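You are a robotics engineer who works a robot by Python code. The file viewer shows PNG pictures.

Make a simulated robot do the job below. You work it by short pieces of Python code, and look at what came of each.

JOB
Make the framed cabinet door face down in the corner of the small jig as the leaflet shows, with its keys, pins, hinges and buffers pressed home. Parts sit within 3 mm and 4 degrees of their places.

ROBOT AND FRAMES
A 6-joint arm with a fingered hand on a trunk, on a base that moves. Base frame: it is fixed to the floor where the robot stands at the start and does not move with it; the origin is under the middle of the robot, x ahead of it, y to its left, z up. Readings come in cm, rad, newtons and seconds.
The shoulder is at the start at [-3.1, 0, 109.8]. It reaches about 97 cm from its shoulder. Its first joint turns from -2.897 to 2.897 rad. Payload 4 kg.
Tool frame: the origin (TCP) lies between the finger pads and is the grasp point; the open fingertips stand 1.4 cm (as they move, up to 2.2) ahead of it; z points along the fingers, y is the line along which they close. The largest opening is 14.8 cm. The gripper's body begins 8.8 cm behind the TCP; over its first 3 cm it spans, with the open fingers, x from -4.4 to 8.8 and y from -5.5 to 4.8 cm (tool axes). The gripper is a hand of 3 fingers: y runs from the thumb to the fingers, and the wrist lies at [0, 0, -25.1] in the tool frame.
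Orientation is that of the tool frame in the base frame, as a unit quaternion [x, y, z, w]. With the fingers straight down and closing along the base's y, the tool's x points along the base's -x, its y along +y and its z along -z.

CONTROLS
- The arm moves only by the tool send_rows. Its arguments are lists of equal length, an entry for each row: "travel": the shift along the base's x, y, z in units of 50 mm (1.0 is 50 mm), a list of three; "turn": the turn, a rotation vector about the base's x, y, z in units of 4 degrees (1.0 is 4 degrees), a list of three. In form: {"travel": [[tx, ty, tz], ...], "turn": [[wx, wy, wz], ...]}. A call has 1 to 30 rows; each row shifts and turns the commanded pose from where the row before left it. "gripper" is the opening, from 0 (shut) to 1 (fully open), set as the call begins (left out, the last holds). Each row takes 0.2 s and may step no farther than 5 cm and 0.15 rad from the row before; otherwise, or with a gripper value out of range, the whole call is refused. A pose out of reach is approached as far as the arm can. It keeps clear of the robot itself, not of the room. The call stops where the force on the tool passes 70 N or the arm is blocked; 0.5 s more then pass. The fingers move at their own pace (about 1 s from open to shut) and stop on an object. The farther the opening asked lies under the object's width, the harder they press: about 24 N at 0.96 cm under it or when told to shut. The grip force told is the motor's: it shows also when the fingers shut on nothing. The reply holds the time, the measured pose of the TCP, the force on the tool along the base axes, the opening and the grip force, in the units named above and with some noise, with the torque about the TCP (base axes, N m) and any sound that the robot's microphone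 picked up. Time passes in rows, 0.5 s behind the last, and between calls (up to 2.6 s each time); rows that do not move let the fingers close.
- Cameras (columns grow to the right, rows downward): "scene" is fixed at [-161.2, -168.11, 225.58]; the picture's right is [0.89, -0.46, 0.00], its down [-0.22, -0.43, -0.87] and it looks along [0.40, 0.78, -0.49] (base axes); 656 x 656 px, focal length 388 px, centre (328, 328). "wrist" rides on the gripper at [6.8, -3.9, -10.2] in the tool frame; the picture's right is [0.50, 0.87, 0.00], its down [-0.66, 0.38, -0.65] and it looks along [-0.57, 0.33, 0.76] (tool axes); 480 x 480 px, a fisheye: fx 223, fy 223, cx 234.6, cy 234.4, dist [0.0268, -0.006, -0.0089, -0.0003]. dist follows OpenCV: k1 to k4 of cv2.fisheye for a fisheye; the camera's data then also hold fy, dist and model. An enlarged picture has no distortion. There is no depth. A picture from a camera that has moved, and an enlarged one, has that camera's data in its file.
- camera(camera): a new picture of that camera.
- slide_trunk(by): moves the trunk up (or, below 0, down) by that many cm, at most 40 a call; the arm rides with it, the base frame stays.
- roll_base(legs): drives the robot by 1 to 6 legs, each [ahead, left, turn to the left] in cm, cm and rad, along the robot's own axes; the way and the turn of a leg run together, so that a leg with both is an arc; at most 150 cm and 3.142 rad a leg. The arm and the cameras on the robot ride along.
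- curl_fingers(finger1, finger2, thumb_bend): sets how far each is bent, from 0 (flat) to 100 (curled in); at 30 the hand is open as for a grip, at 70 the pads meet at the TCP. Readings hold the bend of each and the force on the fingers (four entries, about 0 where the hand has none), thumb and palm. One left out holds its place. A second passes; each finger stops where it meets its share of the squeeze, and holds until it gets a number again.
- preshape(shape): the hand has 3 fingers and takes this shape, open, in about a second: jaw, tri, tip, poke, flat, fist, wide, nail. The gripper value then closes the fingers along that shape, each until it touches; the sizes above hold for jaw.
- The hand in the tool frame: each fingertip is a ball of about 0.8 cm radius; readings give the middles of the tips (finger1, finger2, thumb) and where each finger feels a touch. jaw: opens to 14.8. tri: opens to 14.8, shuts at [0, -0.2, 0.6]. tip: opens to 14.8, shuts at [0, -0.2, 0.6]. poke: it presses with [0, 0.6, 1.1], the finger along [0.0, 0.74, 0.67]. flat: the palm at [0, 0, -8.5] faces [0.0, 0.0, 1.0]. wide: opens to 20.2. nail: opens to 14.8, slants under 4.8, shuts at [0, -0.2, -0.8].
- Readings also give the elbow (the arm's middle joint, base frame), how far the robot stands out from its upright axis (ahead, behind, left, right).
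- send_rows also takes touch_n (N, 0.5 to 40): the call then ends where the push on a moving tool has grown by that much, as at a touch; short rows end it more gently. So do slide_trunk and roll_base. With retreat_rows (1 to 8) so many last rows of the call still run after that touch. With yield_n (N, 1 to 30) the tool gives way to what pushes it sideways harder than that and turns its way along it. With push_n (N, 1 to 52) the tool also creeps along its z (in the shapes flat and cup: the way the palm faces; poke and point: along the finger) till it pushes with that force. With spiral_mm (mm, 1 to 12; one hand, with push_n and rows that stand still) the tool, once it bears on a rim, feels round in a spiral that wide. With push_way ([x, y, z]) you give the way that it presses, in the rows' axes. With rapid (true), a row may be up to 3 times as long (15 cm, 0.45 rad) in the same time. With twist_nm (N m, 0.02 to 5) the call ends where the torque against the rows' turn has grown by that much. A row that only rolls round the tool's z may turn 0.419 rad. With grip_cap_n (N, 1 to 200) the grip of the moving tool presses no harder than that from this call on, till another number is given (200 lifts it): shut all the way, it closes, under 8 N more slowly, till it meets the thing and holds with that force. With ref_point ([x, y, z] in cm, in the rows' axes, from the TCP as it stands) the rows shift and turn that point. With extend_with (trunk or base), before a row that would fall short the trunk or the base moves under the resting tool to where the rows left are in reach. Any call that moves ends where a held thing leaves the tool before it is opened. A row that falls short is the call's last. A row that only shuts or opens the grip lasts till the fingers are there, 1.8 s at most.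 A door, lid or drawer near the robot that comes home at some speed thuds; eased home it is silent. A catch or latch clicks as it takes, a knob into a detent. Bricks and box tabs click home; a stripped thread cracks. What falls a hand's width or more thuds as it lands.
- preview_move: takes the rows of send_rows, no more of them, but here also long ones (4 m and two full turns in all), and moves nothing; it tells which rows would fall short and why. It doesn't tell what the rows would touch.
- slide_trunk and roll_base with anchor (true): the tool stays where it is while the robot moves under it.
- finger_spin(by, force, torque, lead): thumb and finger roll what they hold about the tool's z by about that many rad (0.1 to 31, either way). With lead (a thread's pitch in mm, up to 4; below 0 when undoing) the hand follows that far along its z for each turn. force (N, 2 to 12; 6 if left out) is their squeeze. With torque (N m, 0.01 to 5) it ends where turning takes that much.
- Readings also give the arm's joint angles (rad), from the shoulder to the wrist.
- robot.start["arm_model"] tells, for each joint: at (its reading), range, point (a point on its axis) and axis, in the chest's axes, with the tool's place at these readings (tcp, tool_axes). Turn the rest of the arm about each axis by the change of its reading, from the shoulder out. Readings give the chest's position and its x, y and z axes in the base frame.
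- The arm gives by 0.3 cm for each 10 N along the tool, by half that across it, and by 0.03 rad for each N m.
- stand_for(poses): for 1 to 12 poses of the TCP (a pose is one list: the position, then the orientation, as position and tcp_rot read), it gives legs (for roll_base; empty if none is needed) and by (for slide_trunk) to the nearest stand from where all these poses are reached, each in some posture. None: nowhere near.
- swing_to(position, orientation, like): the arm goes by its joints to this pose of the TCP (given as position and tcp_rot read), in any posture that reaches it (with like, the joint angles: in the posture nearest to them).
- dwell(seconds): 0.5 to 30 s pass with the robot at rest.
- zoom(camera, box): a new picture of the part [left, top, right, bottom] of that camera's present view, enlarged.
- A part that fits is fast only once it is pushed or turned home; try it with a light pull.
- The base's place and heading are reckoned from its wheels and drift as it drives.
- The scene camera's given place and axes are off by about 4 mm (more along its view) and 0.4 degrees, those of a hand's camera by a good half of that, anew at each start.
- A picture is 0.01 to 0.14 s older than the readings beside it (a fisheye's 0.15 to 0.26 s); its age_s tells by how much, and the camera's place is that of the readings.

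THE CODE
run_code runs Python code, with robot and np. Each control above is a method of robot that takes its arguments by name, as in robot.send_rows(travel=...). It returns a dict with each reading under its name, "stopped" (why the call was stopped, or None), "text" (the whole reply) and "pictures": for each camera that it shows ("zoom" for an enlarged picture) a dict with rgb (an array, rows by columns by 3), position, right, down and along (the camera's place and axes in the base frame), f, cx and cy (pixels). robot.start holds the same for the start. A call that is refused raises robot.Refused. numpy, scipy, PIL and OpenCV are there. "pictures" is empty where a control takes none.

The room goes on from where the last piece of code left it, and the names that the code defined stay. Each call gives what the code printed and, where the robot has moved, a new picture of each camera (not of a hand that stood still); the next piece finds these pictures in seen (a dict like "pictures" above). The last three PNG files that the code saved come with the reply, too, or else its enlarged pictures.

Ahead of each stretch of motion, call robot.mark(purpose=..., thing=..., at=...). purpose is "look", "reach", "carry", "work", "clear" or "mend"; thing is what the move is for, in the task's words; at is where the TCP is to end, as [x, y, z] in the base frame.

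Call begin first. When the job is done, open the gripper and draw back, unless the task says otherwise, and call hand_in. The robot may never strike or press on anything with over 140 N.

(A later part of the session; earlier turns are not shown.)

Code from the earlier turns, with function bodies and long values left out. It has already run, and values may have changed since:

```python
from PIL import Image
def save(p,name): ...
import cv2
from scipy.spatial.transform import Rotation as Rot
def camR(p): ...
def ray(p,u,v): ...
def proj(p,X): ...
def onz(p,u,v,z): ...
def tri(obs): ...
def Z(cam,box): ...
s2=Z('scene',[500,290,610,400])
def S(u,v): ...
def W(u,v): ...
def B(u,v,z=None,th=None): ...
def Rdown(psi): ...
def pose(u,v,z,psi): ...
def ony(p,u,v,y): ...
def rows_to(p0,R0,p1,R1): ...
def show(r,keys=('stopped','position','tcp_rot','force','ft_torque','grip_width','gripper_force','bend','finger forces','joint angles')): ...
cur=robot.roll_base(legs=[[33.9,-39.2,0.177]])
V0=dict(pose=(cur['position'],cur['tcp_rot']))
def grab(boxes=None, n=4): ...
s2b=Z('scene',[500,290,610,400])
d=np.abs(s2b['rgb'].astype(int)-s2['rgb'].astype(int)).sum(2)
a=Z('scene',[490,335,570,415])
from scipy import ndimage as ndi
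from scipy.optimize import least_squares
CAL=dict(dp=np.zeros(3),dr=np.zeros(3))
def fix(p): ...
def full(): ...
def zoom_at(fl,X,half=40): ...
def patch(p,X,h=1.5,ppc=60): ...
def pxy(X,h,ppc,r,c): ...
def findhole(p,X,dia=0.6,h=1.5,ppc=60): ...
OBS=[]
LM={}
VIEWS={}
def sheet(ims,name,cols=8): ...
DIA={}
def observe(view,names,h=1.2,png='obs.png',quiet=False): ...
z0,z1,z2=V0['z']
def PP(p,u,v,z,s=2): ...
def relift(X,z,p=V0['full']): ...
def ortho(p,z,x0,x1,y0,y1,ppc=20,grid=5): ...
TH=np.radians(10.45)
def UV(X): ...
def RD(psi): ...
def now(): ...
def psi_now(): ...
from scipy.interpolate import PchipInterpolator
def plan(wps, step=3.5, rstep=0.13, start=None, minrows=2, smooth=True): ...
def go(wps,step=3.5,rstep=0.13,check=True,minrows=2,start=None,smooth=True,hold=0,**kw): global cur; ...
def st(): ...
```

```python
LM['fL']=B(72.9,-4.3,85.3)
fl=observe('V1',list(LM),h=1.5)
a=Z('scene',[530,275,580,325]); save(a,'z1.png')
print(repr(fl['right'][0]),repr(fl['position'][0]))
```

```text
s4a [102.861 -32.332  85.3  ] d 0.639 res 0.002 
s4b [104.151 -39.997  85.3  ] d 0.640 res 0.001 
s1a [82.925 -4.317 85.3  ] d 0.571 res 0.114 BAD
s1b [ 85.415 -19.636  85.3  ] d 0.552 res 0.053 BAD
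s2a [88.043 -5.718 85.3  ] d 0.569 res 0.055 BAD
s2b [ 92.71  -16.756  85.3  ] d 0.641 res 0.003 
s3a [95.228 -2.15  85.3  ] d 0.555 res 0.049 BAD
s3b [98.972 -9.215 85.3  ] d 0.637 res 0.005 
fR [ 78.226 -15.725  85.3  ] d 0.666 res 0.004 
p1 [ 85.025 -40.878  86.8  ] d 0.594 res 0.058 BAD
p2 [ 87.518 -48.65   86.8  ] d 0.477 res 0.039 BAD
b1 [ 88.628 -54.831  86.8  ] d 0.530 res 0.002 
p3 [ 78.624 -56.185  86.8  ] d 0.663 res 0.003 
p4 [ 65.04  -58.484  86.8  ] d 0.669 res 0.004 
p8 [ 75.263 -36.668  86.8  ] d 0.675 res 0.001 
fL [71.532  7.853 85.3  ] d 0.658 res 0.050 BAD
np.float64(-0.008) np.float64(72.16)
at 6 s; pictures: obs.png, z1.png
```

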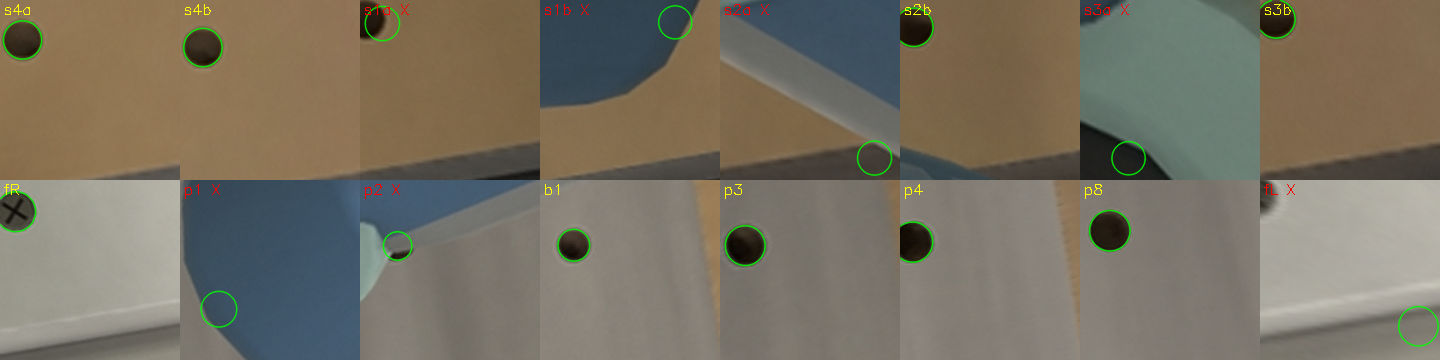

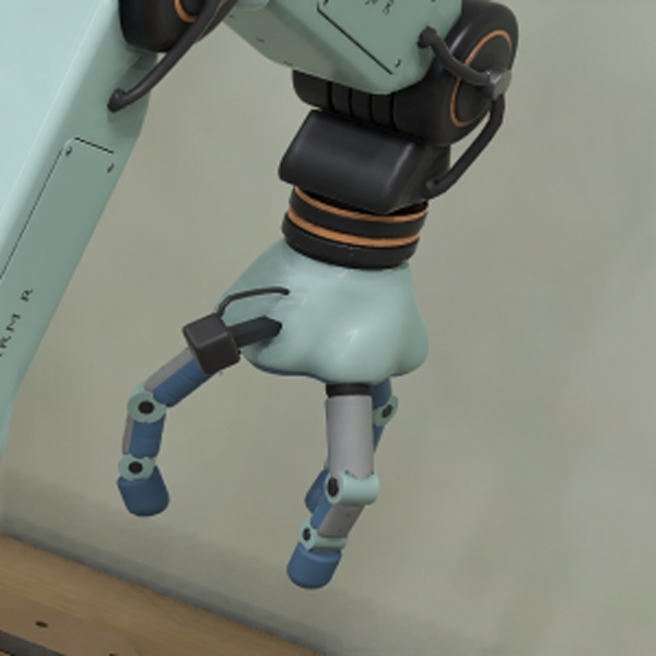

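```python
GROUPS=[]  # lists of landmark names sharing one height
def bundle(verbose=True,sp=0.02,sr=0.0007):
    names=sorted({o['n'] for o in OBS}); cnt={n:sum(o['n']==n for o in OBS) for n in names}
    views=sorted({o['view'] for o in OBS}); ni={n:i for i,n in enumerate(names)}; vi={v:i for i,v in enumerate(views)}
    On=np.array([ni[o['n']] for o in OBS]); Ov=np.array([vi[o['view']] for o in OBS]); Od=np.array([o['d'] for o in OBS]); Op=np.array([o['pos'] for o in OBS]); OR=np.array([o['R'] for o in OBS])
    X0=np.array([LM[n] for n in names]); N=len(names);M=len(views)
    gs=[[ni[n] for n in g if n in ni] for g in GROUPS]; gs=[g for g in gs if len(g)>1]
    def res(x,parts=False):
        dp,dr=x[:3],x[3:6]; X=x[6:6+3*N].reshape(N,3); V=x[6+3*N:].reshape(M,6)
        pos=Op+OR@dp+V[Ov,:3]; R=Rot.from_rotvec(V[Ov,3:]).as_matrix()@OR@Rot.from_rotvec(dr).as_matrix()
        c=np.einsum('nij,ni->nj',R,X[On]-pos); dist=np.linalg.norm(c,axis=1,keepdims=True); e=c/dist-Od
        if parts: return e*dist
        out=[(e/0.0004).ravel(),dp/0.25,dr/0.005,(V[:,:3]/sp).ravel(),(V[:,3:]/sr).ravel(),(X-X0).ravel()/30]
        for g in gs: out.append((X[g,2]-X[g,2].mean())/0.02)
        for f in EXTRA: out.append(np.atleast_1d(f(lambda n:X[ni[n]])))
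        return np.concatenate(out)
    x0=np.r_[CAL['dp'],CAL['dr'],X0.ravel(),np.zeros(6*M)]
    s=least_squares(res,x0,loss='soft_l1',f_scale=3,x_scale='jac'); x=s.x
    CAL['dp'],CAL['dr']=x[:3].copy(),x[3:6].copy()
    for n in names: LM[n]=x[6+3*ni[n]:9+3*ni[n]].copy()
    cov=np.linalg.inv(s.jac.T@s.jac); sd=np.sqrt(np.diag(cov)); e=res(x,True)
    print('dp',x[:3],'+-',sd[:3],'dr deg',np.degrees(x[3:6]),'+-',np.degrees(sd[3:6]),'rms',np.sqrt((e**2).sum(1).mean()).round(4))
    V=x[6+3*N:].reshape(M,6)
    if verbose:
        for n in names: print(n,cnt[n],UV(LM[n]),'sd',sd[6+3*ni[n]:9+3*ni[n]])
        for v in views: print(v,V[vi[v],:3],np.degrees(V[vi[v],3:]))
    for o,ee in zip(OBS,e):
        if np.linalg.norm(ee)>0.05: print('big',o['view'],o['n'],ee)
EXTRA=[]
GROUPS[:]=[['s1a','s1b','s2a','s2b','s3a','s3b','s4a','s4b'],['p%d'%i for i in range(1,9)]+['b1','b2'],['fR','fL']]
bundle(False)
LM['fL']=B(72.0,-6.6,LM['fR'][2])
fl=observe('V1',list(LM),h=1.5,quiet=True); bundle()
```

```text
dp [-0.336  0.202  0.173] +- [0.203 0.232 0.238] dr deg [-0.246 -0.248 -0.11 ] +- [0.093 0.168 0.194] rms 0.0118
dp [-0.325  0.183  0.159] +- [0.202 0.23  0.237] dr deg [-0.27  -0.258 -0.104] +- [0.095 0.168 0.193] rms 0.0113
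b1 2 [ 77.887 -71.27   86.085] sd [0.106 0.084 0.318]
b2 1 [ 42.99  -70.986  86.061] sd [0.262 0.212 0.318]
fR 2 [ 74.57  -29.704  84.167] sd [0.222 0.28  0.332]
p1 1 [ 78.074 -56.615  86.061] sd [0.129 0.135 0.318]
p2 1 [ 78.02  -64.748  86.061] sd [0.115 0.102 0.318]
p3 2 [ 67.517 -70.826  86.064] sd [0.148 0.116 0.318]
p4 2 [ 53.316 -70.702  86.038] sd [0.215 0.17  0.318]
p5 1 [ 43.002 -64.544  86.061] sd [0.266 0.218 0.318]
p6 1 [ 43.048 -56.425  86.061] sd [0.275 0.234 0.318]
p7 1 [ 53.462 -50.339  86.061] sd [0.237 0.217 0.318]
p8 2 [ 67.672 -50.417  86.057] sd [0.177 0.177 0.317]
s1a 2 [ 81.581 -18.672  84.081] sd [0.253 0.346 0.328]
s1b 1 [ 81.444 -32.904  84.085] sd [0.2   0.258 0.328]
s2a 1 [ 89.27  -19.257  84.085] sd [0.25  0.347 0.328]
s2b 2 [ 89.21  -33.389  84.08 ] sd [0.19  0.252 0.328]
s3a 1 [ 97.033 -18.751  84.085] sd [0.258 0.358 0.328]
s3b 2 [ 97.011 -26.82   84.086] sd [0.224 0.299 0.328]
s4a 2 [ 96.83  -51.193  84.087] sd [0.135 0.158 0.328]
s4b 2 [ 96.769 -59.312  84.09 ] sd [0.114 0.12  0.328]
V0 [0.002 0.003 0.014] [ 0.109 -0.041 -0.299]
V1 [-0.002 -0.003 -0.014] [-0.044  0.099  0.274]
at 6 s; pictures: obs.png
```

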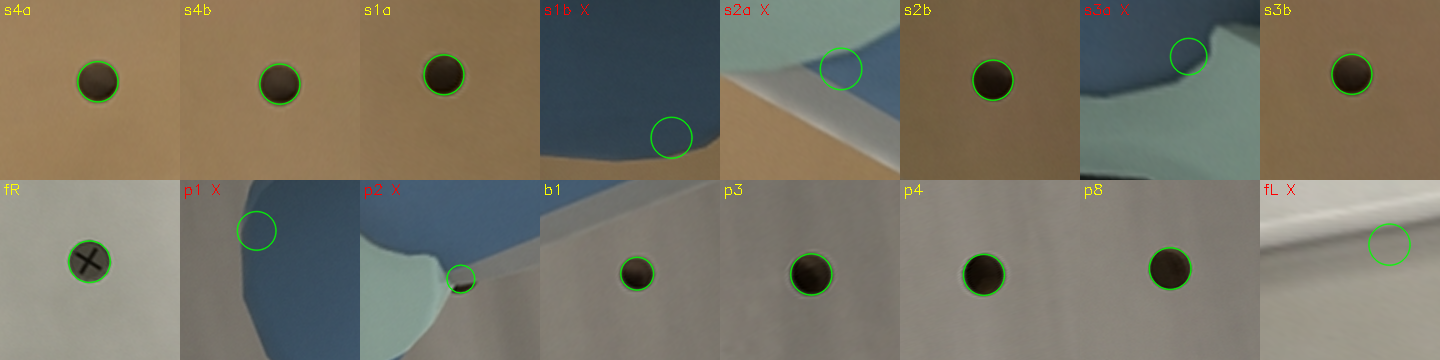

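```python
for tilt in (0,2):
  for nm,X,ps in (('s3',B(95.9,-23.3,85),175),('s4',B(97.9,-55,85),0)):
    R=Rot.from_rotvec(-np.radians(tilt)*B(0,1,0))*RD(ps)
    T,Wv=plan([(X+[0,0,5],R),(X,R)]); print(nm,tilt,robot.preview_move(travel=T,turn=Wv)['text'].split('\n')[0])
go([(B(84,-34,102),RD(115))])
LM['fL']=B(74.6,-3.2,84.15)
fl=observe('V2',list(LM),h=1.5,quiet=True); bundle()
```

```text
s3 0 every row is in reach
s4 0 every row is in reach
s3 2 every row is in reach
s4 2 every row is in reach
t 9.0 uvz [ 83.828 -34.141 101.89 ] psi 115.08 tz [-0.003  0.008 -1.   ] F [-0.725 -0.07   0.2  ] T [-0.006  0.021  0.03 ] w 8.6 g 0.2 stop: None []
dp [-0.688  0.001 -0.002] +- [0.054 0.169 0.191] dr deg [-0.047 -0.036 -0.383] +- [0.064 0.073 0.075] rms 0.015
b1 2 [ 77.78  -71.42   86.025] sd [0.068 0.054 0.255]
b2 1 [ 42.862 -71.55   86.014] sd [0.068 0.067 0.255]
fR 3 [ 73.986 -29.923  84.089] sd [0.045 0.046 0.257]
p1 1 [ 77.779 -56.786  86.014] sd [0.06  0.053 0.255]
p2 1 [ 77.82  -64.911  86.014] sd [0.067 0.052 0.255]
p3 2 [ 67.416 -71.106  86.015] sd [0.064 0.053 0.255]
p4 2 [ 53.208 -71.155  86.007] sd [0.064 0.058 0.255]
p5 1 [ 42.803 -65.094  86.014] sd [0.064 0.064 0.255]
p6 1 [ 42.758 -56.958  86.014] sd [0.061 0.064 0.255]
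p7 1 [ 53.123 -50.759  86.014] sd [0.051 0.058 0.255]
p8 2 [ 67.333 -50.698  86.01 ] sd [0.045 0.045 0.254]
s1a 3 [ 80.914 -18.707  83.886] sd [0.053 0.066 0.257]
s1b 2 [ 80.993 -32.932  83.878] sd [0.047 0.046 0.257]
s2a 2 [ 88.646 -19.153  83.881] sd [0.057 0.072 0.257]
s2b 3 [ 88.722 -33.396  83.884] sd [0.053 0.05  0.257]
s3a 2 [ 96.384 -18.574  83.881] sd [0.065 0.083 0.257]
s3b 3 [ 96.423 -26.732  83.889] sd [0.063 0.067 0.257]
s4a 3 [ 96.537 -51.134  83.89 ] sd [0.07  0.054 0.257]
s4b 3 [ 96.583 -59.247  83.883] sd [0.076 0.058 0.256]
V0 [-0.001  0.003  0.019] [ 0.203 -0.026 -0.007]
V1 [-0.003 -0.003 -0.053] [-0.051  0.089  0.592]
V2 [ 0.004 -0.     0.023] [-0.022 -0.012 -0.222]
big V0 s3a [ 0.045  0.019 -0.019]
at 9 s; pictures: scene, wrist, obs.png
```

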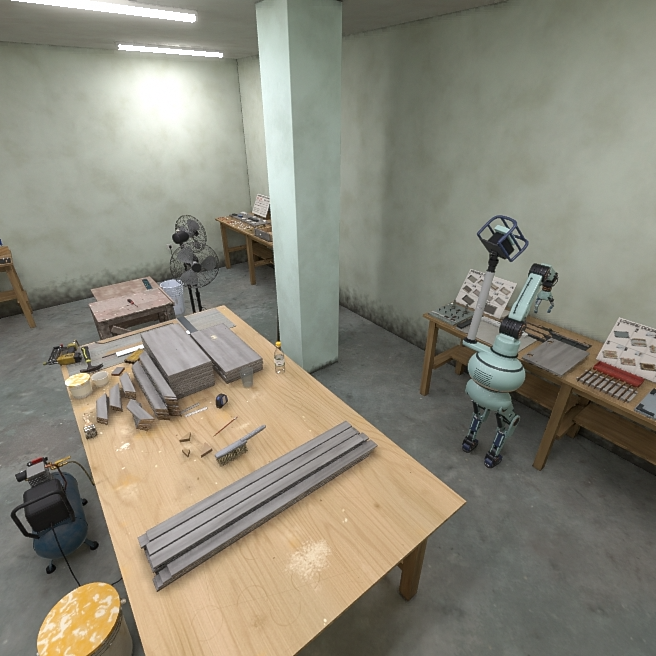

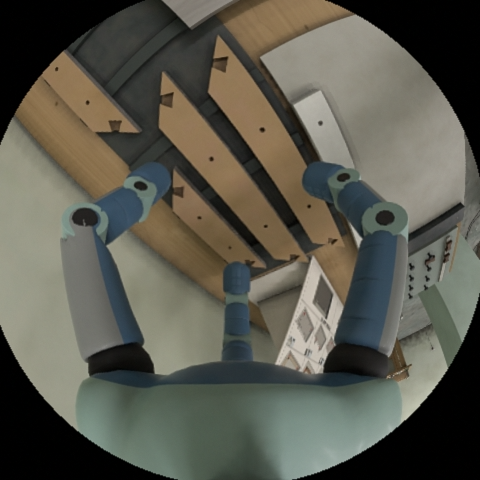

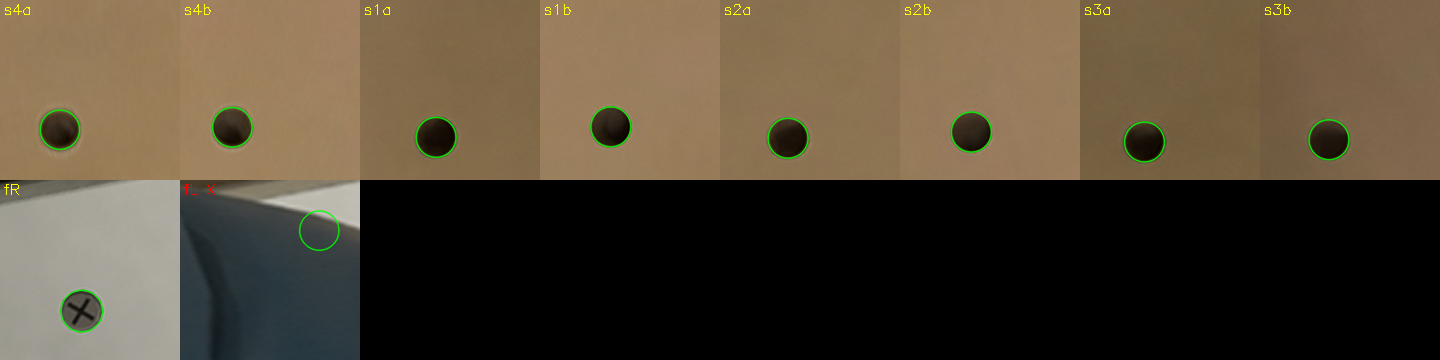

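```python
def cmp(v1,v2):
    a={o['n']:o for o in OBS if o['view']==v1}; b={o['n']:o for o in OBS if o['view']==v2}
    for n in list(a)[:4]:
        if n in b: print(n,np.degrees(b[n]['d']-a[n]['d']),b[n]['pos']-a[n]['pos'],np.degrees(Rot.from_matrix(b[n]['R']@a[n]['R'].T).as_rotvec()))
nm=['s4a','s1b','s2b','s3b','fR','s1a','s2a','s3a','s4b']
observe('V2b',nm,quiet=True); cmp('V2','V2b')
for i in range(3):
    cur=robot.dwell(seconds=0.5); st(); print(cur['joint angles'])
    observe('V2c',nm,quiet=True); cmp('V2','V2c')
```

```text
s4a [0.006 0.008 0.012] [0. 0. 0.] [0. 0. 0.]
s4b [ 0.002 -0.     0.003] [0. 0. 0.] [0. 0. 0.]
s1a [ 0.004  0.002 -0.001] [0. 0. 0.] [0. 0. 0.]
s1b [-0.01  -0.008 -0.003] [0. 0. 0.] [0. 0. 0.]
t 9.5 uvz [ 83.813 -34.168 101.91 ] psi 114.93 tz [-0.003  0.01  -1.   ] F [ 0.339 -0.368  0.   ] T [-0.007 -0.039  0.   ] w 8.6 g 0.0 stop: None []
[-0.145, 0.431, 0.0, 1.449, -0.016, 1.11, -1.847]
s4a [-0.129 -0.353 -0.403] [-0.11 -0.05  0.1 ] [ 0.015 -0.064 -0.061]
s4b [-0.07  -0.309 -0.499] [-0.11 -0.05  0.1 ] [ 0.015 -0.064 -0.061]
s1a [-0.005 -0.2   -0.025] [-0.11 -0.05  0.1 ] [ 0.015 -0.064 -0.061]
s1b [ 0.03  -0.323 -0.168] [-0.11 -0.05  0.1 ] [ 0.015 -0.064 -0.061]
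t 10.0 uvz [ 83.813 -34.168 101.91 ] psi 114.93 tz [-0.003  0.01  -1.   ] F [0.109 0.59  0.8  ] T [-0.028  0.066  0.01 ] w 8.6 g 0.0 stop: None []
[-0.145, 0.429, 0.0, 1.449, -0.016, 1.11, -1.847]
s4a [-0.128 -0.342 -0.392] [-0.12 -0.06  0.1 ] [ 0.015 -0.064 -0.067]
s4b [-0.074 -0.303 -0.497] [-0.12 -0.06  0.1 ] [ 0.015 -0.064 -0.067]
s1a [-0.008 -0.197 -0.023] [-0.12 -0.06  0.1 ] [ 0.015 -0.064 -0.067]
s1b [ 0.02  -0.319 -0.165] [-0.12 -0.06  0.1 ] [ 0.015 -0.064 -0.067]
t 10.5 uvz [ 83.813 -34.168 101.91 ] psi 114.93 tz [-0.003  0.01  -1.   ] F [ 0.241 -0.349  0.3  ] T [ 0.031  0.004 -0.03 ] w 8.6 g 0.0 stop: None []
[-0.145, 0.429, 0.0, 1.449, -0.016, 1.11, -1.847]
s4a [-0.125 -0.343 -0.39 ] [-0.11 -0.06  0.1 ] [ 0.014 -0.067 -0.067]
s4b [-0.072 -0.302 -0.492] [-0.11 -0.06  0.1 ] [ 0.014 -0.067 -0.067]
s1a [-0.004 -0.197 -0.025] [-0.11 -0.06  0.1 ] [ 0.014 -0.067 -0.067]
s1b [ 0.023 -0.318 -0.165] [-0.11 -0.06  0.1 ] [ 0.014 -0.067 -0.067]
at 11 s; pictures: scene, wrist, obs.png
```

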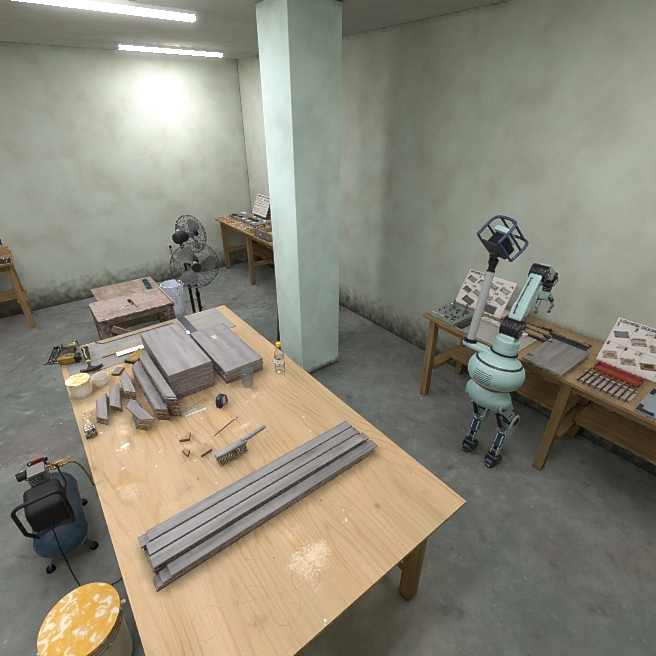

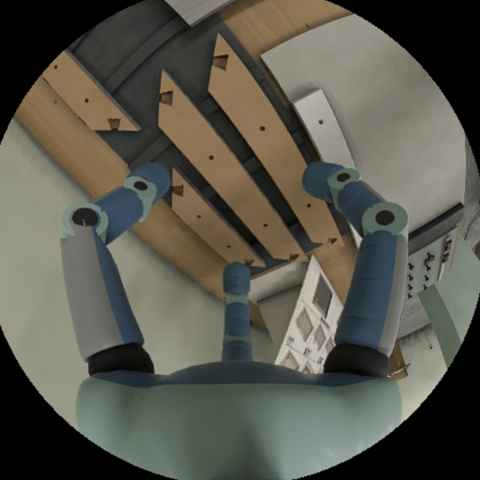

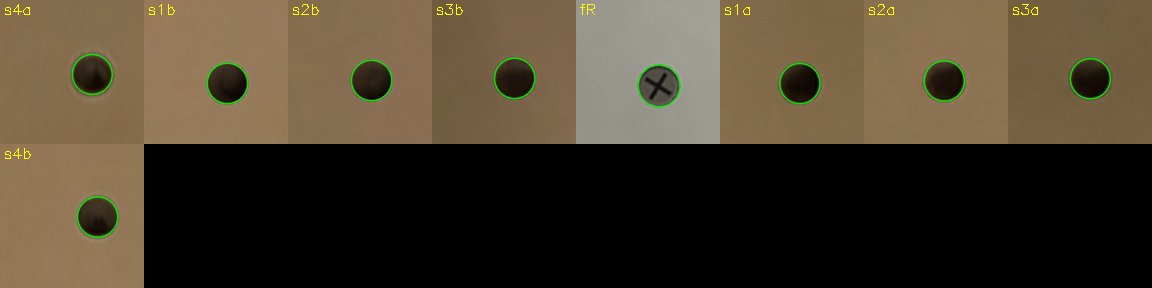

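```python
OBS[:]=[o for o in OBS if o['view'] not in('V2','V2b')]
LOOSE={'V0':3,'V1':15}
def bundle(verbose=True,sp=0.025,sr=0.0008,only=None):
    names=sorted({o['n'] for o in OBS}); cnt={n:sum(o['n']==n for o in OBS) for n in names}
    views=sorted({o['view'] for o in OBS}); ni={n:i for i,n in enumerate(names)}; vi={v:i for i,v in enumerate(views)}
    On=np.array([ni[o['n']] for o in OBS]); Ov=np.array([vi[o['view']] for o in OBS]); Od=np.array([o['d'] for o in OBS]); Op=np.array([o['pos'] for o in OBS]); OR=np.array([o['R'] for o in OBS])
    X0=np.array([LM[n] for n in names]); N=len(names);M=len(views); lo=np.array([LOOSE.get(v,1) for v in views])[:,None]
    gs=[[ni[n] for n in g if n in ni] for g in GROUPS]; gs=[g for g in gs if len(g)>1]
    def res(x,parts=False):
        dp,dr=x[:3],x[3:6]; X=x[6:6+3*N].reshape(N,3); V=x[6+3*N:].reshape(M,6)
        pos=Op+OR@dp+V[Ov,:3]; R=Rot.from_rotvec(V[Ov,3:]).as_matrix()@OR@Rot.from_rotvec(dr).as_matrix()
        c=np.einsum('nij,ni->nj',R,X[On]-pos); dist=np.linalg.norm(c,axis=1,keepdims=True); e=c/dist-Od
        if parts: return e*dist
        e=e/0.0004; e=e/np.sqrt(np.sqrt(1+(e/3)**2))
        out=[e.ravel(),dp/0.25,dr/0.005,(V[:,:3]/sp/lo).ravel(),(V[:,3:]/sr/lo).ravel(),(X-X0).ravel()/30]
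        for g in gs: out.append((X[g,2]-X[g,2].mean())/0.02)
        for f in EXTRA: out.append(np.atleast_1d(f(lambda n:X[ni[n]])))
        return np.concatenate(out)
    x0=np.r_[CAL['dp'],CAL['dr'],X0.ravel(),np.zeros(6*M)]
    s=least_squares(res,x0,x_scale='jac'); x=s.x
    CAL['dp'],CAL['dr']=x[:3].copy(),x[3:6].copy()
    for n in names: LM[n]=x[6+3*ni[n]:9+3*ni[n]].copy()
    cov=np.linalg.inv(s.jac.T@s.jac); sd=np.sqrt(np.diag(cov)); e=res(x,True)
    print('dp',x[:3],'+-',sd[:3],'dr deg',np.degrees(x[3:6]),'+-',np.degrees(sd[3:6]),'rms',np.sqrt((e**2).sum(1).mean()).round(4))
    V=x[6+3*N:].reshape(M,6)
    if verbose:
        for n in names:
            if only is None or n in only: print(n,cnt[n],UV(LM[n]),'sd',sd[6+3*ni[n]:9+3*ni[n]])
        for v in views: print(v,V[vi[v],:3],np.degrees(V[vi[v],3:]))
    for o,ee in zip(OBS,e):
        if np.linalg.norm(ee)>0.05: print('big',o['view'],o['n'],ee)
bundle(False)
CMD=[B(83.84,-34.12,101.95),Rot.from_rotvec([-0.005,0,0])*RD(115.22)]
R1m=Rot.from_quat([0.257,0.967,-0.002,-0.001]); CMD[1]=RD(115)*R1m.inv()*RD(50)
def sync():
    p,R=now(); CMD[0]=p; CMD[1]=R
def rest(t=0.5):
    global cur
    cur=robot.dwell(seconds=t); return cur
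def go(wps,step=3.5,rstep=0.13,check=True,minrows=2,smooth=True,hold=0,settle=False,**kw):
    global cur
    wps=[(np.array(w[0],float),w[1]) for w in wps]
    T,Wv=plan(wps,step,rstep,(CMD[0],CMD[1]),minrows,smooth)
    T+=[[0,0,0]]*hold; Wv+=[[0,0,0]]*hold
    if check and len(T)<=30:
        tx=robot.preview_move(travel=T,turn=Wv)['text']
        if not tx.startswith('every row'): raise RuntimeError('NOT MOVED: '+tx)
    for i in range(0,len(T),30):
        cur=robot.send_rows(travel=T[i:i+30],turn=Wv[i:i+30],**kw)
        if cur['stopped']: break
    stp=cur['stopped']; txt=cur['text']
    if stp: sync()
    else: CMD[0],CMD[1]=wps[-1]
    if settle:
        rest(); cur['stopped']=stp; cur['text']+='\n'+txt
        if stp: sync()
    st(); return cur
go([(B(90,-29,98),RD(150)),(B(94,-23.5,94),RD(179))],settle=True)
fl=observe('V3',list(LM),h=1.5,quiet=True); bundle(); print(cur['joint angles'])
```

```text
dp [-0.179 -0.029 -0.027] +- [0.211 0.222 0.229] dr deg [-0.142  0.075 -0.172] +- [0.126 0.145 0.142] rms 0.0056
t 13.6 uvz [ 93.921 -23.525  94.11 ] psi 178.79 tz [-0.006 -0.002 -1.   ] F [-0.008  0.51  -1.   ] T [-0.012 -0.008 -0.05 ] w 8.6 g 0.0 stop: None []
dp [-0.28  -0.057 -0.05 ] +- [0.08  0.176 0.195] dr deg [-0.138  0.073 -0.159] +- [0.07  0.117 0.12 ] rms 0.0053
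b1 2 [ 77.106 -71.009  86.487] sd [0.131 0.119 0.261]
b2 1 [ 42.61  -71.114  86.485] sd [0.145 0.135 0.261]
fR 4 [ 73.406 -29.983  84.613] sd [0.045 0.048 0.259]
p1 1 [ 77.122 -56.562  86.485] sd [0.101 0.095 0.261]
p2 1 [ 77.144 -64.589  86.485] sd [0.12  0.108 0.261]
p3 2 [ 66.873 -70.696  86.483] sd [0.128 0.118 0.261]
p4 2 [ 52.835 -70.735  86.486] sd [0.134 0.125 0.262]
p5 1 [ 42.554 -64.73   86.485] sd [0.133 0.126 0.261]
p6 1 [ 42.515 -56.679  86.485] sd [0.119 0.117 0.261]
p7 1 [ 52.775 -50.56   86.485] sd [0.093 0.097 0.261]
p8 2 [ 66.817 -50.53   86.484] sd [0.083 0.083 0.26 ]
s1a 4 [ 80.279 -18.91   84.394] sd [0.044 0.045 0.259]
s1b 3 [ 80.324 -32.968  84.389] sd [0.052 0.052 0.259]
s2a 3 [ 87.916 -19.393  84.392] sd [0.055 0.053 0.259]
s2b 4 [ 87.958 -33.445  84.385] sd [0.062 0.06  0.259]
s3a 3 [ 95.54  -18.881  84.394] sd [0.07  0.068 0.26 ]
s3b 4 [ 95.568 -26.895  84.393] sd [0.071 0.067 0.26 ]
s4a 3 [ 95.624 -50.994  84.394] sd [0.1   0.099 0.259]
s4b 3 [ 95.647 -59.01   84.391] sd [0.116 0.112 0.259]
V0 [-0.017  0.011  0.065] [0.053 0.012 0.033]
V1 [-0.351 -0.426  0.092] [-0.241  0.306  0.629]
V2c [ 0.003  0.    -0.024] [-0.017 -0.005  0.011]
V3 [0.    0.    0.016] [ 0.008  0.015 -0.013]
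[-0.281, 0.915, 0.0, 0.777, -0.044, 1.307, -2.822]
at 14 s; pictures: scene, wrist, obs.png
```

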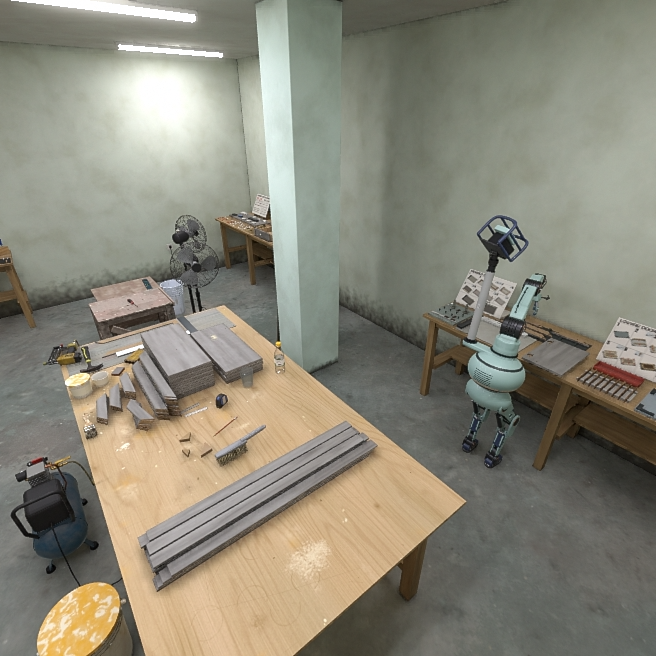

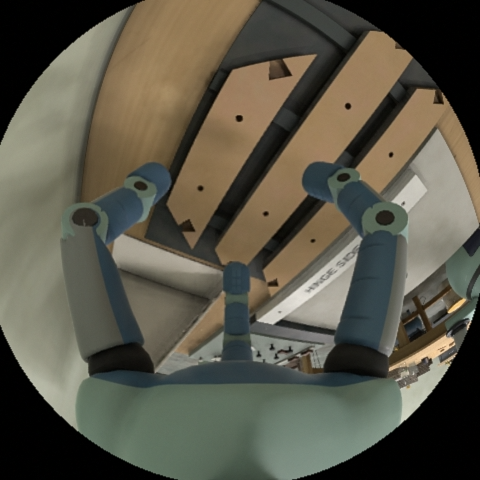

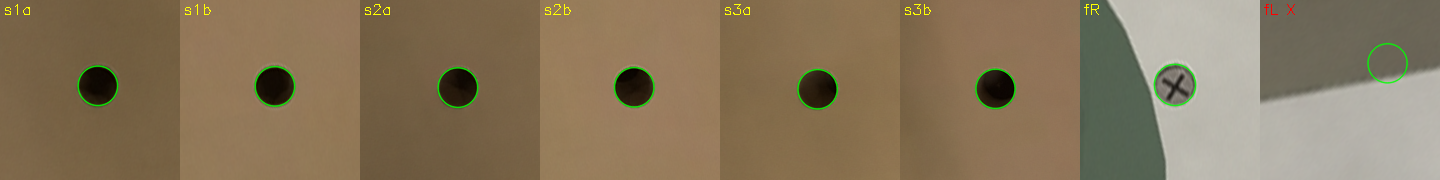

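```python
TILES={}
def tiles(view,size=80,need=None):
    d=TILES.setdefault(view,{})
    if 'full' not in d: d['full']=full()
    return d
def grid_uv(z,u0,u1,v0,v1,ppc):
    us=u1-(np.arange(int(round((u1-u0)*ppc)))+.5)/ppc; vs=v1-(np.arange(int(round((v1-v0)*ppc)))+.5)/ppc
    U,V=np.meshgrid(us,vs,indexing='ij')
    return np.stack([U*np.cos(TH)-V*np.sin(TH),U*np.sin(TH)+V*np.cos(TH),np.full_like(U,z)],-1)
def sample(view,P,live=True):
    d=tiles(view); fl=fix(d['full']); uv=proj(fl,P)
    im=cv2.remap(fl['rgb'],uv[...,0].astype(np.float32),uv[...,1].astype(np.float32),cv2.INTER_CUBIC)
    ti=np.floor(uv/60).astype(int); ok=(uv>=0).all(-1)&(uv<480).all(-1)&(np.hypot(uv[...,0]-234.6,uv[...,1]-234.4)<268)
    for a,b in {tuple(x) for x in np.unique(ti[ok][::7],axis=0)}:
        if (a,b) not in d:
            if not live: continue
            cu=np.clip(a*60+30,40,440);cv_=np.clip(b*60+30,40,440)
            try: d[(a,b)]=Z('wrist',[cu-40,cv_-40,cu+40,cv_+40])
            except Exception as e: continue
        p=fix(d[(a,b)]); m=ok&(ti[...,0]==a)&(ti[...,1]==b); q=proj(p,P).astype(np.float32)
        m&=(q>=1).all(-1)&(q<478).all(-1)
        t=cv2.remap(p['rgb'],q[...,0],q[...,1],cv2.INTER_CUBIC); im[m]=t[m]
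    return np.ascontiguousarray(im)
def mos(view,z,u0,u1,v0,v1,ppc=30,grid=1,name='m.png',live=True,gain=1.0,marks=()):
    im=sample(view,grid_uv(z,u0,u1,v0,v1,ppc),live)
    if gain!=1: im=np.clip(im*gain,0,255).astype(np.uint8)
    if grid:
        lab=max(grid,1 if ppc>=30 else 2 if ppc>=18 else 5)
        for x in np.arange(np.ceil(u0/grid)*grid,u1,grid):
            r=int((u1-x)*ppc); cv2.line(im,(0,r),(8,r),(255,255,0),1)
            if x%lab==0: cv2.putText(im,'%g'%x,(9,r+4),0,0.35,(255,255,0),1)
        for y in np.arange(np.ceil(v0/grid)*grid,v1,grid):
            c=int((v1-y)*ppc); cv2.line(im,(c,0),(c,8),(255,255,0),1)
            if y%lab==0: cv2.putText(im,'%g'%y,(c-10,20),0,0.35,(255,255,0),1)
    for poly in marks:
        pts=np.array([[(v1-q[1])*ppc-.5,(u1-q[0])*ppc-.5] for q in poly]); cv2.polylines(im,[np.round(pts*16).astype(np.int32)],True,(0,255,0),1,cv2.LINE_AA,4)
    if name: Image.fromarray(im).save(name)
    return im
mos('V3',84.39,68,101,-46,-2,ppc=30);
```

```text
at 14 s; pictures: m.png
```

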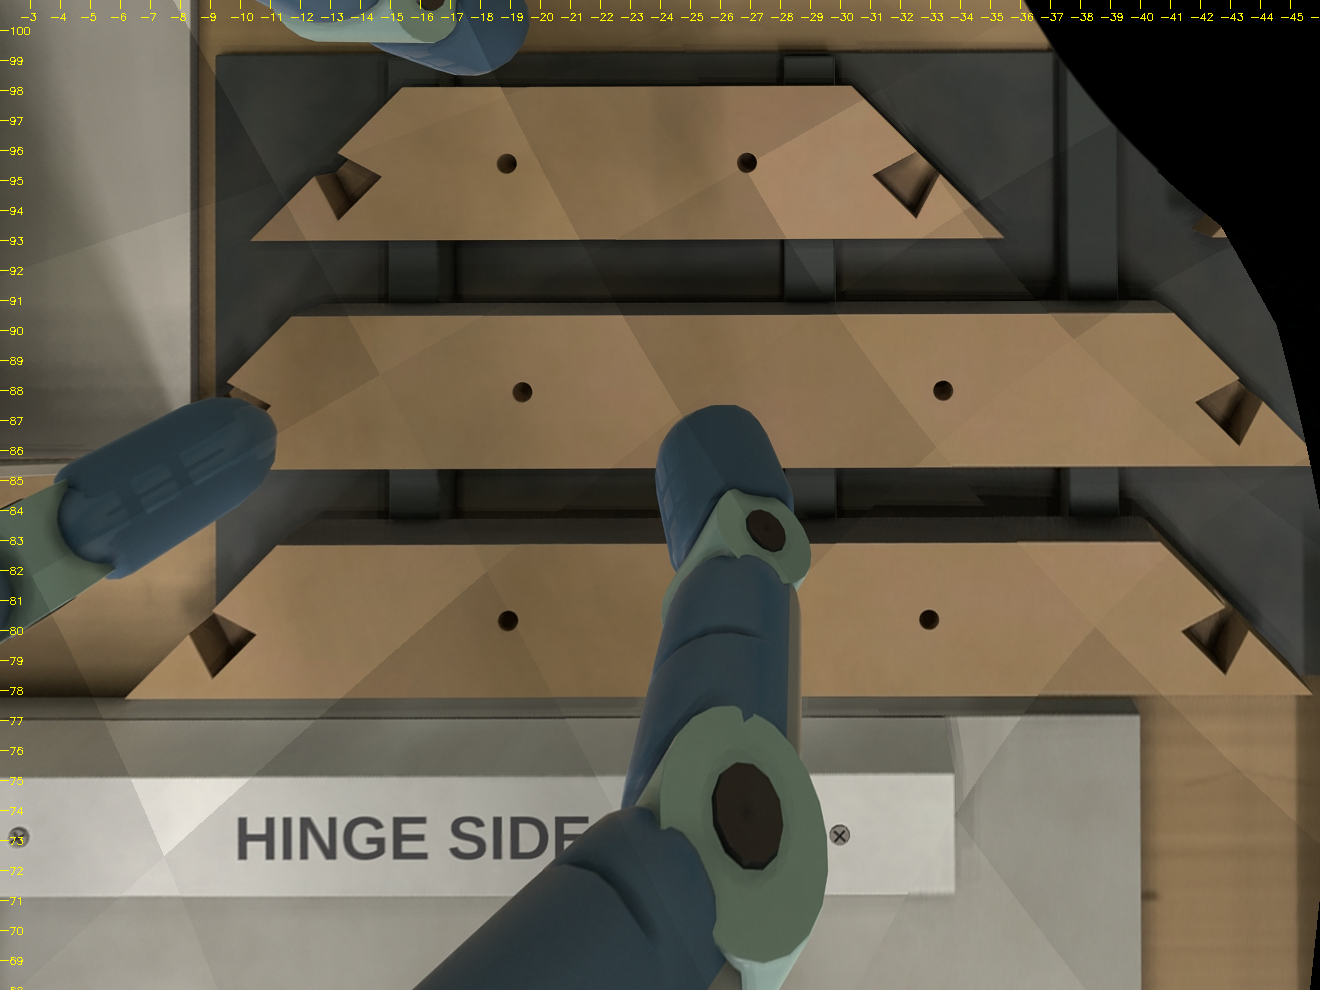

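```python
mos('V3',82.3,90,116,-40,-2,ppc=14,name='m.png');
LM['fL']=B(73.3,-2.9,84.61); observe('V3',['fL'],png='o.png')
print(UV(OBS[-1]['X']))
go([(B(94.45,-22.9,87.5),RD(180.2))],step=2.5)
go([(B(94.45,-22.9,84.55),RD(180.2))],step=1.0,touch_n=6,settle=True)
print(cur['finger forces'],cur['fingertips'])
```

```text
fL [72.692 10.419 84.61 ] d 0.688 res 0.004 
[73.376 -2.939 84.61 ]
t 14.9 uvz [ 94.444 -22.727  87.56 ] psi -179.90 tz [-0.006 -0.002 -1.   ] F [0.306 0.554 0.1  ] T [-0.014  0.033 -0.03 ] w 8.6 g 0.0 stop: None []
t 17.1 uvz [ 94.592 -22.866  84.49 ] psi -179.90 tz [-0.003  0.    -1.   ] F [-0.204  0.546  0.6  ] T [0.012 0.008 0.02 ] w 8.6 g 0.1 stop: None []
[0.0, 0.1, 0.0, 0.0, 0.1, 0.0] [[4.45, 2.52, 0.63], [-4.46, 2.51, 0.65], [0.03, -5.1, 0.59]]
at 17 s; pictures: scene, wrist, m.png, o.png
```

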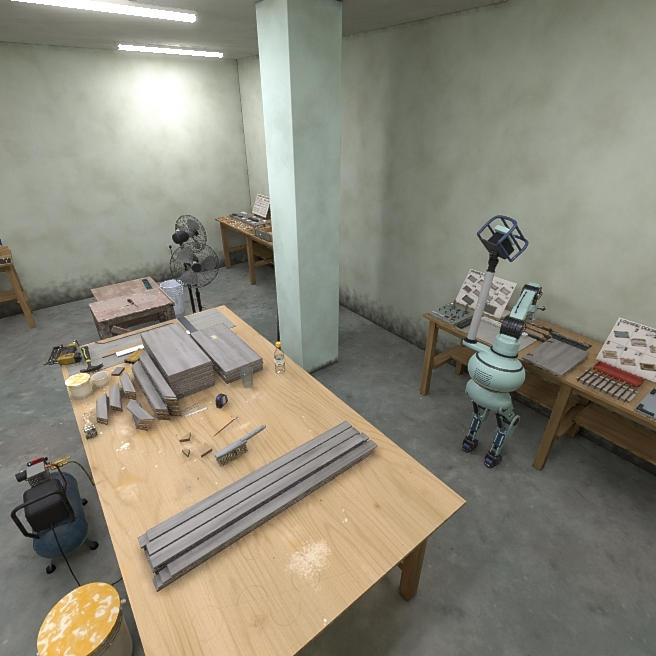

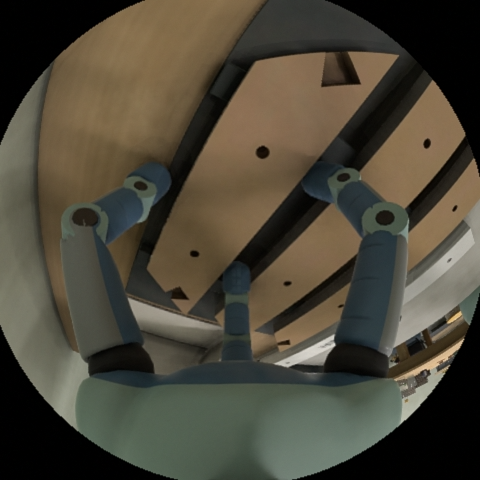

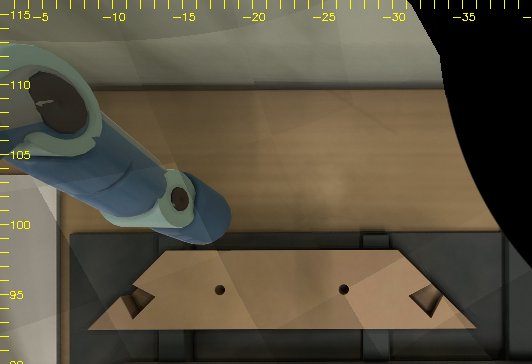

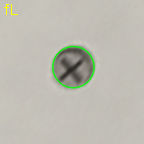

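```python
observe('V4',['s3a','s3b','s2a','s2b','s1b'],quiet=True); bundle(only=['s3a','s3b','s2a','s2b','fR','fL'])
def grip(g,rows=1,**kw):
    global cur
    cur=robot.send_rows(travel=[[0,0,0]]*rows,turn=[[0,0,0]]*rows,gripper=g,**kw); st(); print(' ff',cur['finger forces'],'tips',cur['fingertips'],'bend',cur['bend']); return cur
grip(0.0,grip_cap_n=15)
print(cur['text'])
a=Z('wrist',[130,130,350,350]); Image.fromarray(a['rgb']).resize((960,960),Image.LANCZOS).save('z1.png')
```

```text
dp [-0.331 -0.071 -0.053] +- [0.067 0.172 0.194] dr deg [-0.128  0.092 -0.116] +- [0.064 0.112 0.118] rms 0.0052
fL 1 [73.395 -2.951 84.608] sd [0.09  0.081 0.256]
fR 4 [ 73.425 -30.016  84.608] sd [0.041 0.04  0.254]
s2a 4 [ 87.942 -19.424  84.376] sd [0.045 0.047 0.253]
s2b 5 [ 87.98  -33.479  84.372] sd [0.052 0.054 0.253]
s3a 4 [ 95.569 -18.912  84.379] sd [0.056 0.061 0.254]
s3b 5 [ 95.592 -26.926  84.38 ] sd [0.056 0.063 0.254]
V0 [-0.015  0.022  0.063] [ 0.037 -0.012  0.044]
V1 [-0.312 -0.409  0.093] [-0.274  0.305  0.641]
V2c [ 0.003 -0.001 -0.02 ] [-0.019 -0.015  0.02 ]
V3 [-0.006 -0.027  0.013] [-0.015  0.013  0.011]
V4 [ 0.006  0.028 -0.   ] [ 0.011  0.01  -0.035]
t 18.4 uvz [ 94.582 -22.864  84.5  ] psi -179.90 tz [-0.003  0.    -1.   ] F [-0.036 -0.197  0.2  ] T [-0.006  0.021 -0.02 ] w 6.69 g 3.1 stop: None []
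 ff [1.6, 0.2, 0.0, 0.0, 1.4, 0.1] tips [[3.19, 2.0, 0.72], [-3.68, 2.09, 0.64], [-0.05, -4.45, 0.56]] bend [54.0, 51.0, 51.0]
time_s: 18.4
position: [97.16, -5.33, 84.5]
tcp_rot: [0.769, -0.639, -0.001, 0.001]
force: [0.0, -0.2, 0.2]
mean force: [-0.29, 0.14, 0.15]
ft_torque: [-0.01, 0.02, -0.02]
grip_width: 6.69
gripper_force: 3.1
shape: jaw
bend: [54.0, 51.0, 51.0]
finger forces: [1.6, 0.2, 0.0, 0.0, 1.4, 0.1]
fingertips: [[3.19, 2.0, 0.72], [-3.68, 2.09, 0.64], [-0.05, -4.45, 0.56]]
touch: [[3.21, 1.29, 0.7], -, [-0.01, -3.63, 0.57]]
joint angles: [-0.281, 1.049, 0.0, 0.782, -0.047, 1.162, -2.838]
elbow: [67.82, -20.75, 119.95]
joints allow a turn about the tool's z of: [5.76, -0.175]
trunk travel left (down, up): [-25.0, 6.7]
robot x, y, heading: [37.97, -35.98, 0.191]
stands out: [71.4, 29.3, 35.6, 26.0]
chest position: [32.26, -37.32, 110.18]
chest axes: [[0.9699, 0.1884, -0.1541], [-0.1907, 0.9816, 0.0], [0.1513, 0.0294, 0.9881]]
at 18 s; pictures: scene, wrist, obs.png, z1.png
```

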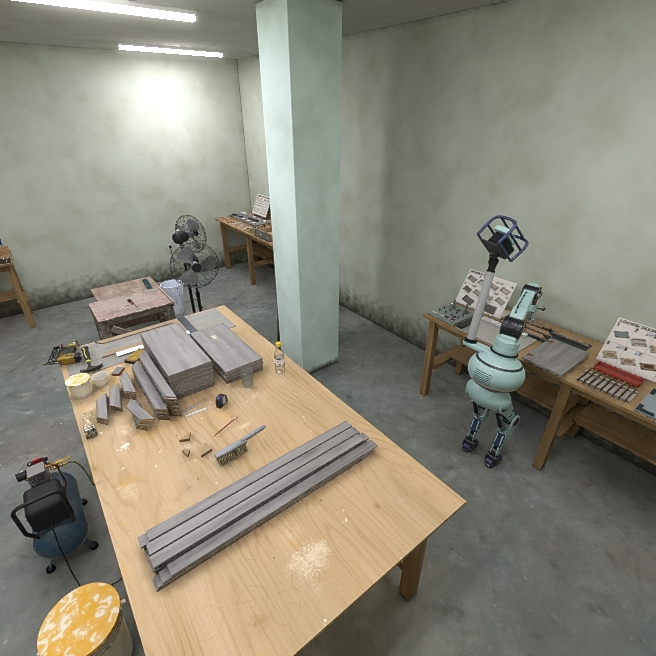

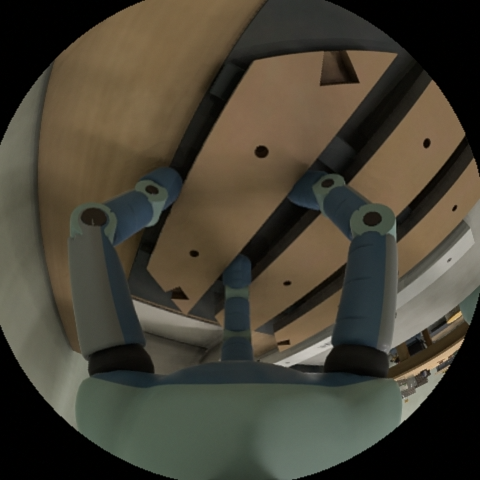

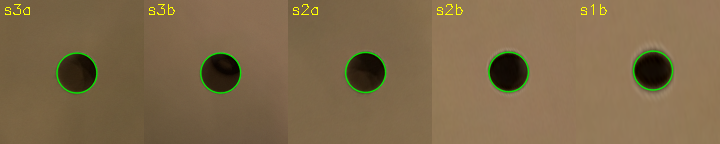

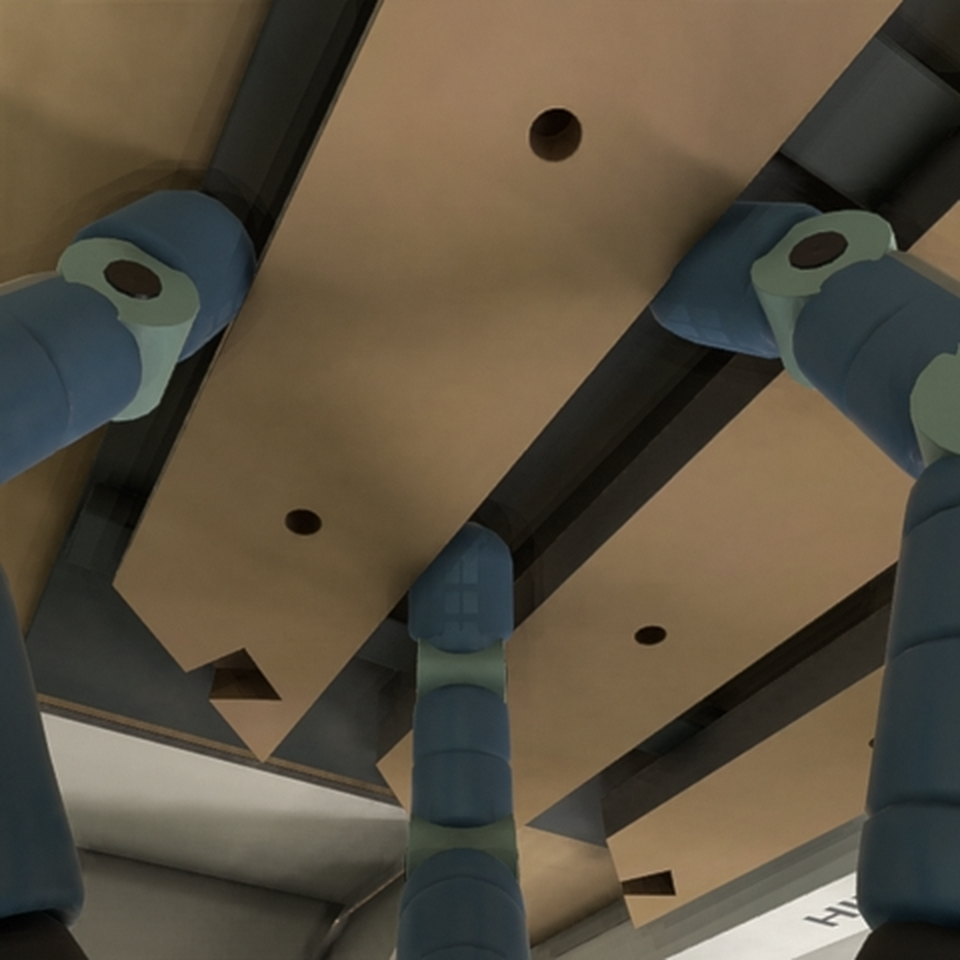

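```python
def fing(): print(' ff',cur['finger forces'],'tips',cur['fingertips'],'bend',cur['bend'],'touch',cur.get('touch'))
rest(1.0); st(); fing()
```

```text
t 19.4 uvz [ 94.592 -22.866  84.47 ] psi -179.90 tz [-0.003  0.    -1.   ] F [-0.802  1.165 -0.1  ] T [ 0.008 -0.012  0.   ] w 5.81 g 15.5 stop: None []
 ff [9.4, 7.8, 0.0, 0.0, 17.2, 0.0] tips [[1.73, 1.75, 0.3], [-1.9, 1.82, 0.36], [0.05, -4.27, 0.59]] bend [62.0, 61.0, 51.0] touch [[1.6, 1.33, 0.32], [-1.98, 1.33, 0.3], [0.03, -3.77, 0.57]]
at 19 s; pictures: scene, wrist
```

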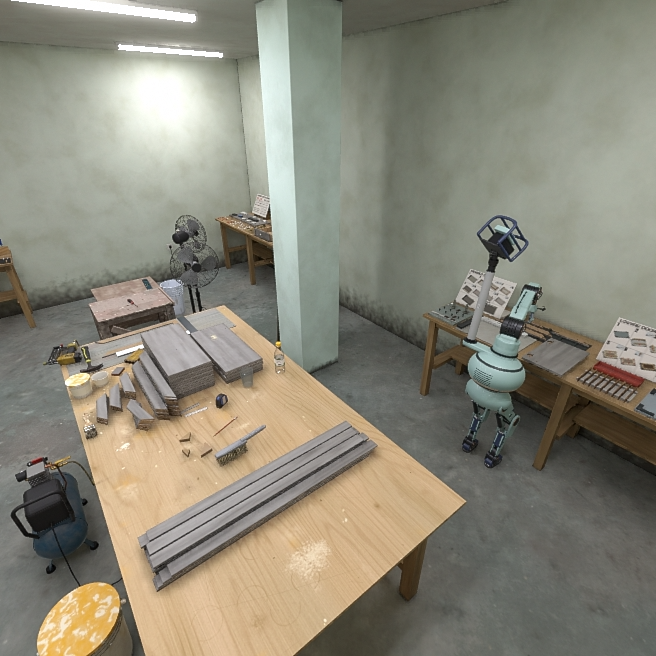

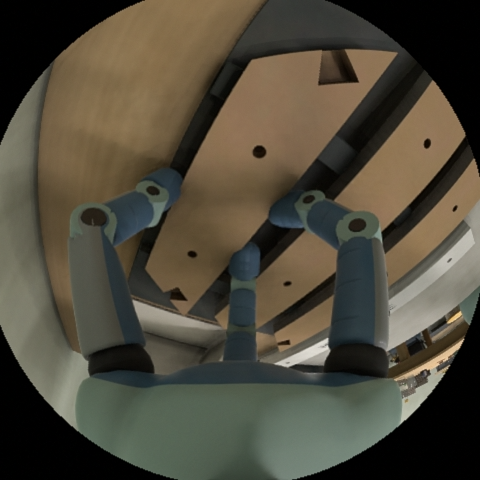

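```python
robot.mark(purpose='carry',thing='short frame strip',at=B(57.8,-3,84).tolist())
go([(B(94.3,-22.9,87.2),RD(180.2))],step=1.2); fing()
go([(B(88,-23,90),RD(178)),(B(72,-21,92),RD(150)),(B(57.8,-4,91),RD(90.2))],step=3.2,rstep=0.11,settle=True); fing()
observe('V5',['fL','fR','s1a','s1b','s2a'],quiet=True)
mos('V5',84.6,42,78,-16,14,ppc=30);
```

```text
t 20.5 uvz [ 94.352 -22.842  87.16 ] psi -179.90 tz [-0.003  0.    -1.   ] F [-0.036 -0.197 -1.2  ] T [ 0.004 -0.031  0.01 ] w 5.81 g 14.6 stop: None []
 ff [9.9, 8.0, 0.1, 0.0, 17.9, 0.0] tips [[1.66, 1.87, 0.21], [-1.9, 1.82, 0.36], [0.05, -4.27, 0.59]] bend [63.0, 61.0, 51.0] touch [[1.7, 1.32, 0.28], [-1.89, 1.19, 0.22], [-0.01, -3.82, 0.55]]
t 25.2 uvz [57.827 -3.924 90.88 ] psi 90.46 tz [-0.002  0.002 -1.   ] F [0.269 0.357 0.2  ] T [-0.015 -0.028  0.02 ] w 5.74 g 15.1 stop: None []
 ff [10.0, 7.7, 0.0, 0.0, 17.7, 0.1] tips [[1.53, 1.76, 0.18], [-1.88, 1.8, 0.2], [0.02, -4.46, 0.53]] bend [63.0, 62.0, 51.0] touch [[1.64, 1.28, 0.32], [-1.77, 1.3, 0.32], [-0.03, -3.91, 0.62]]
at 25 s; pictures: scene, wrist, obs.png, m.png
```

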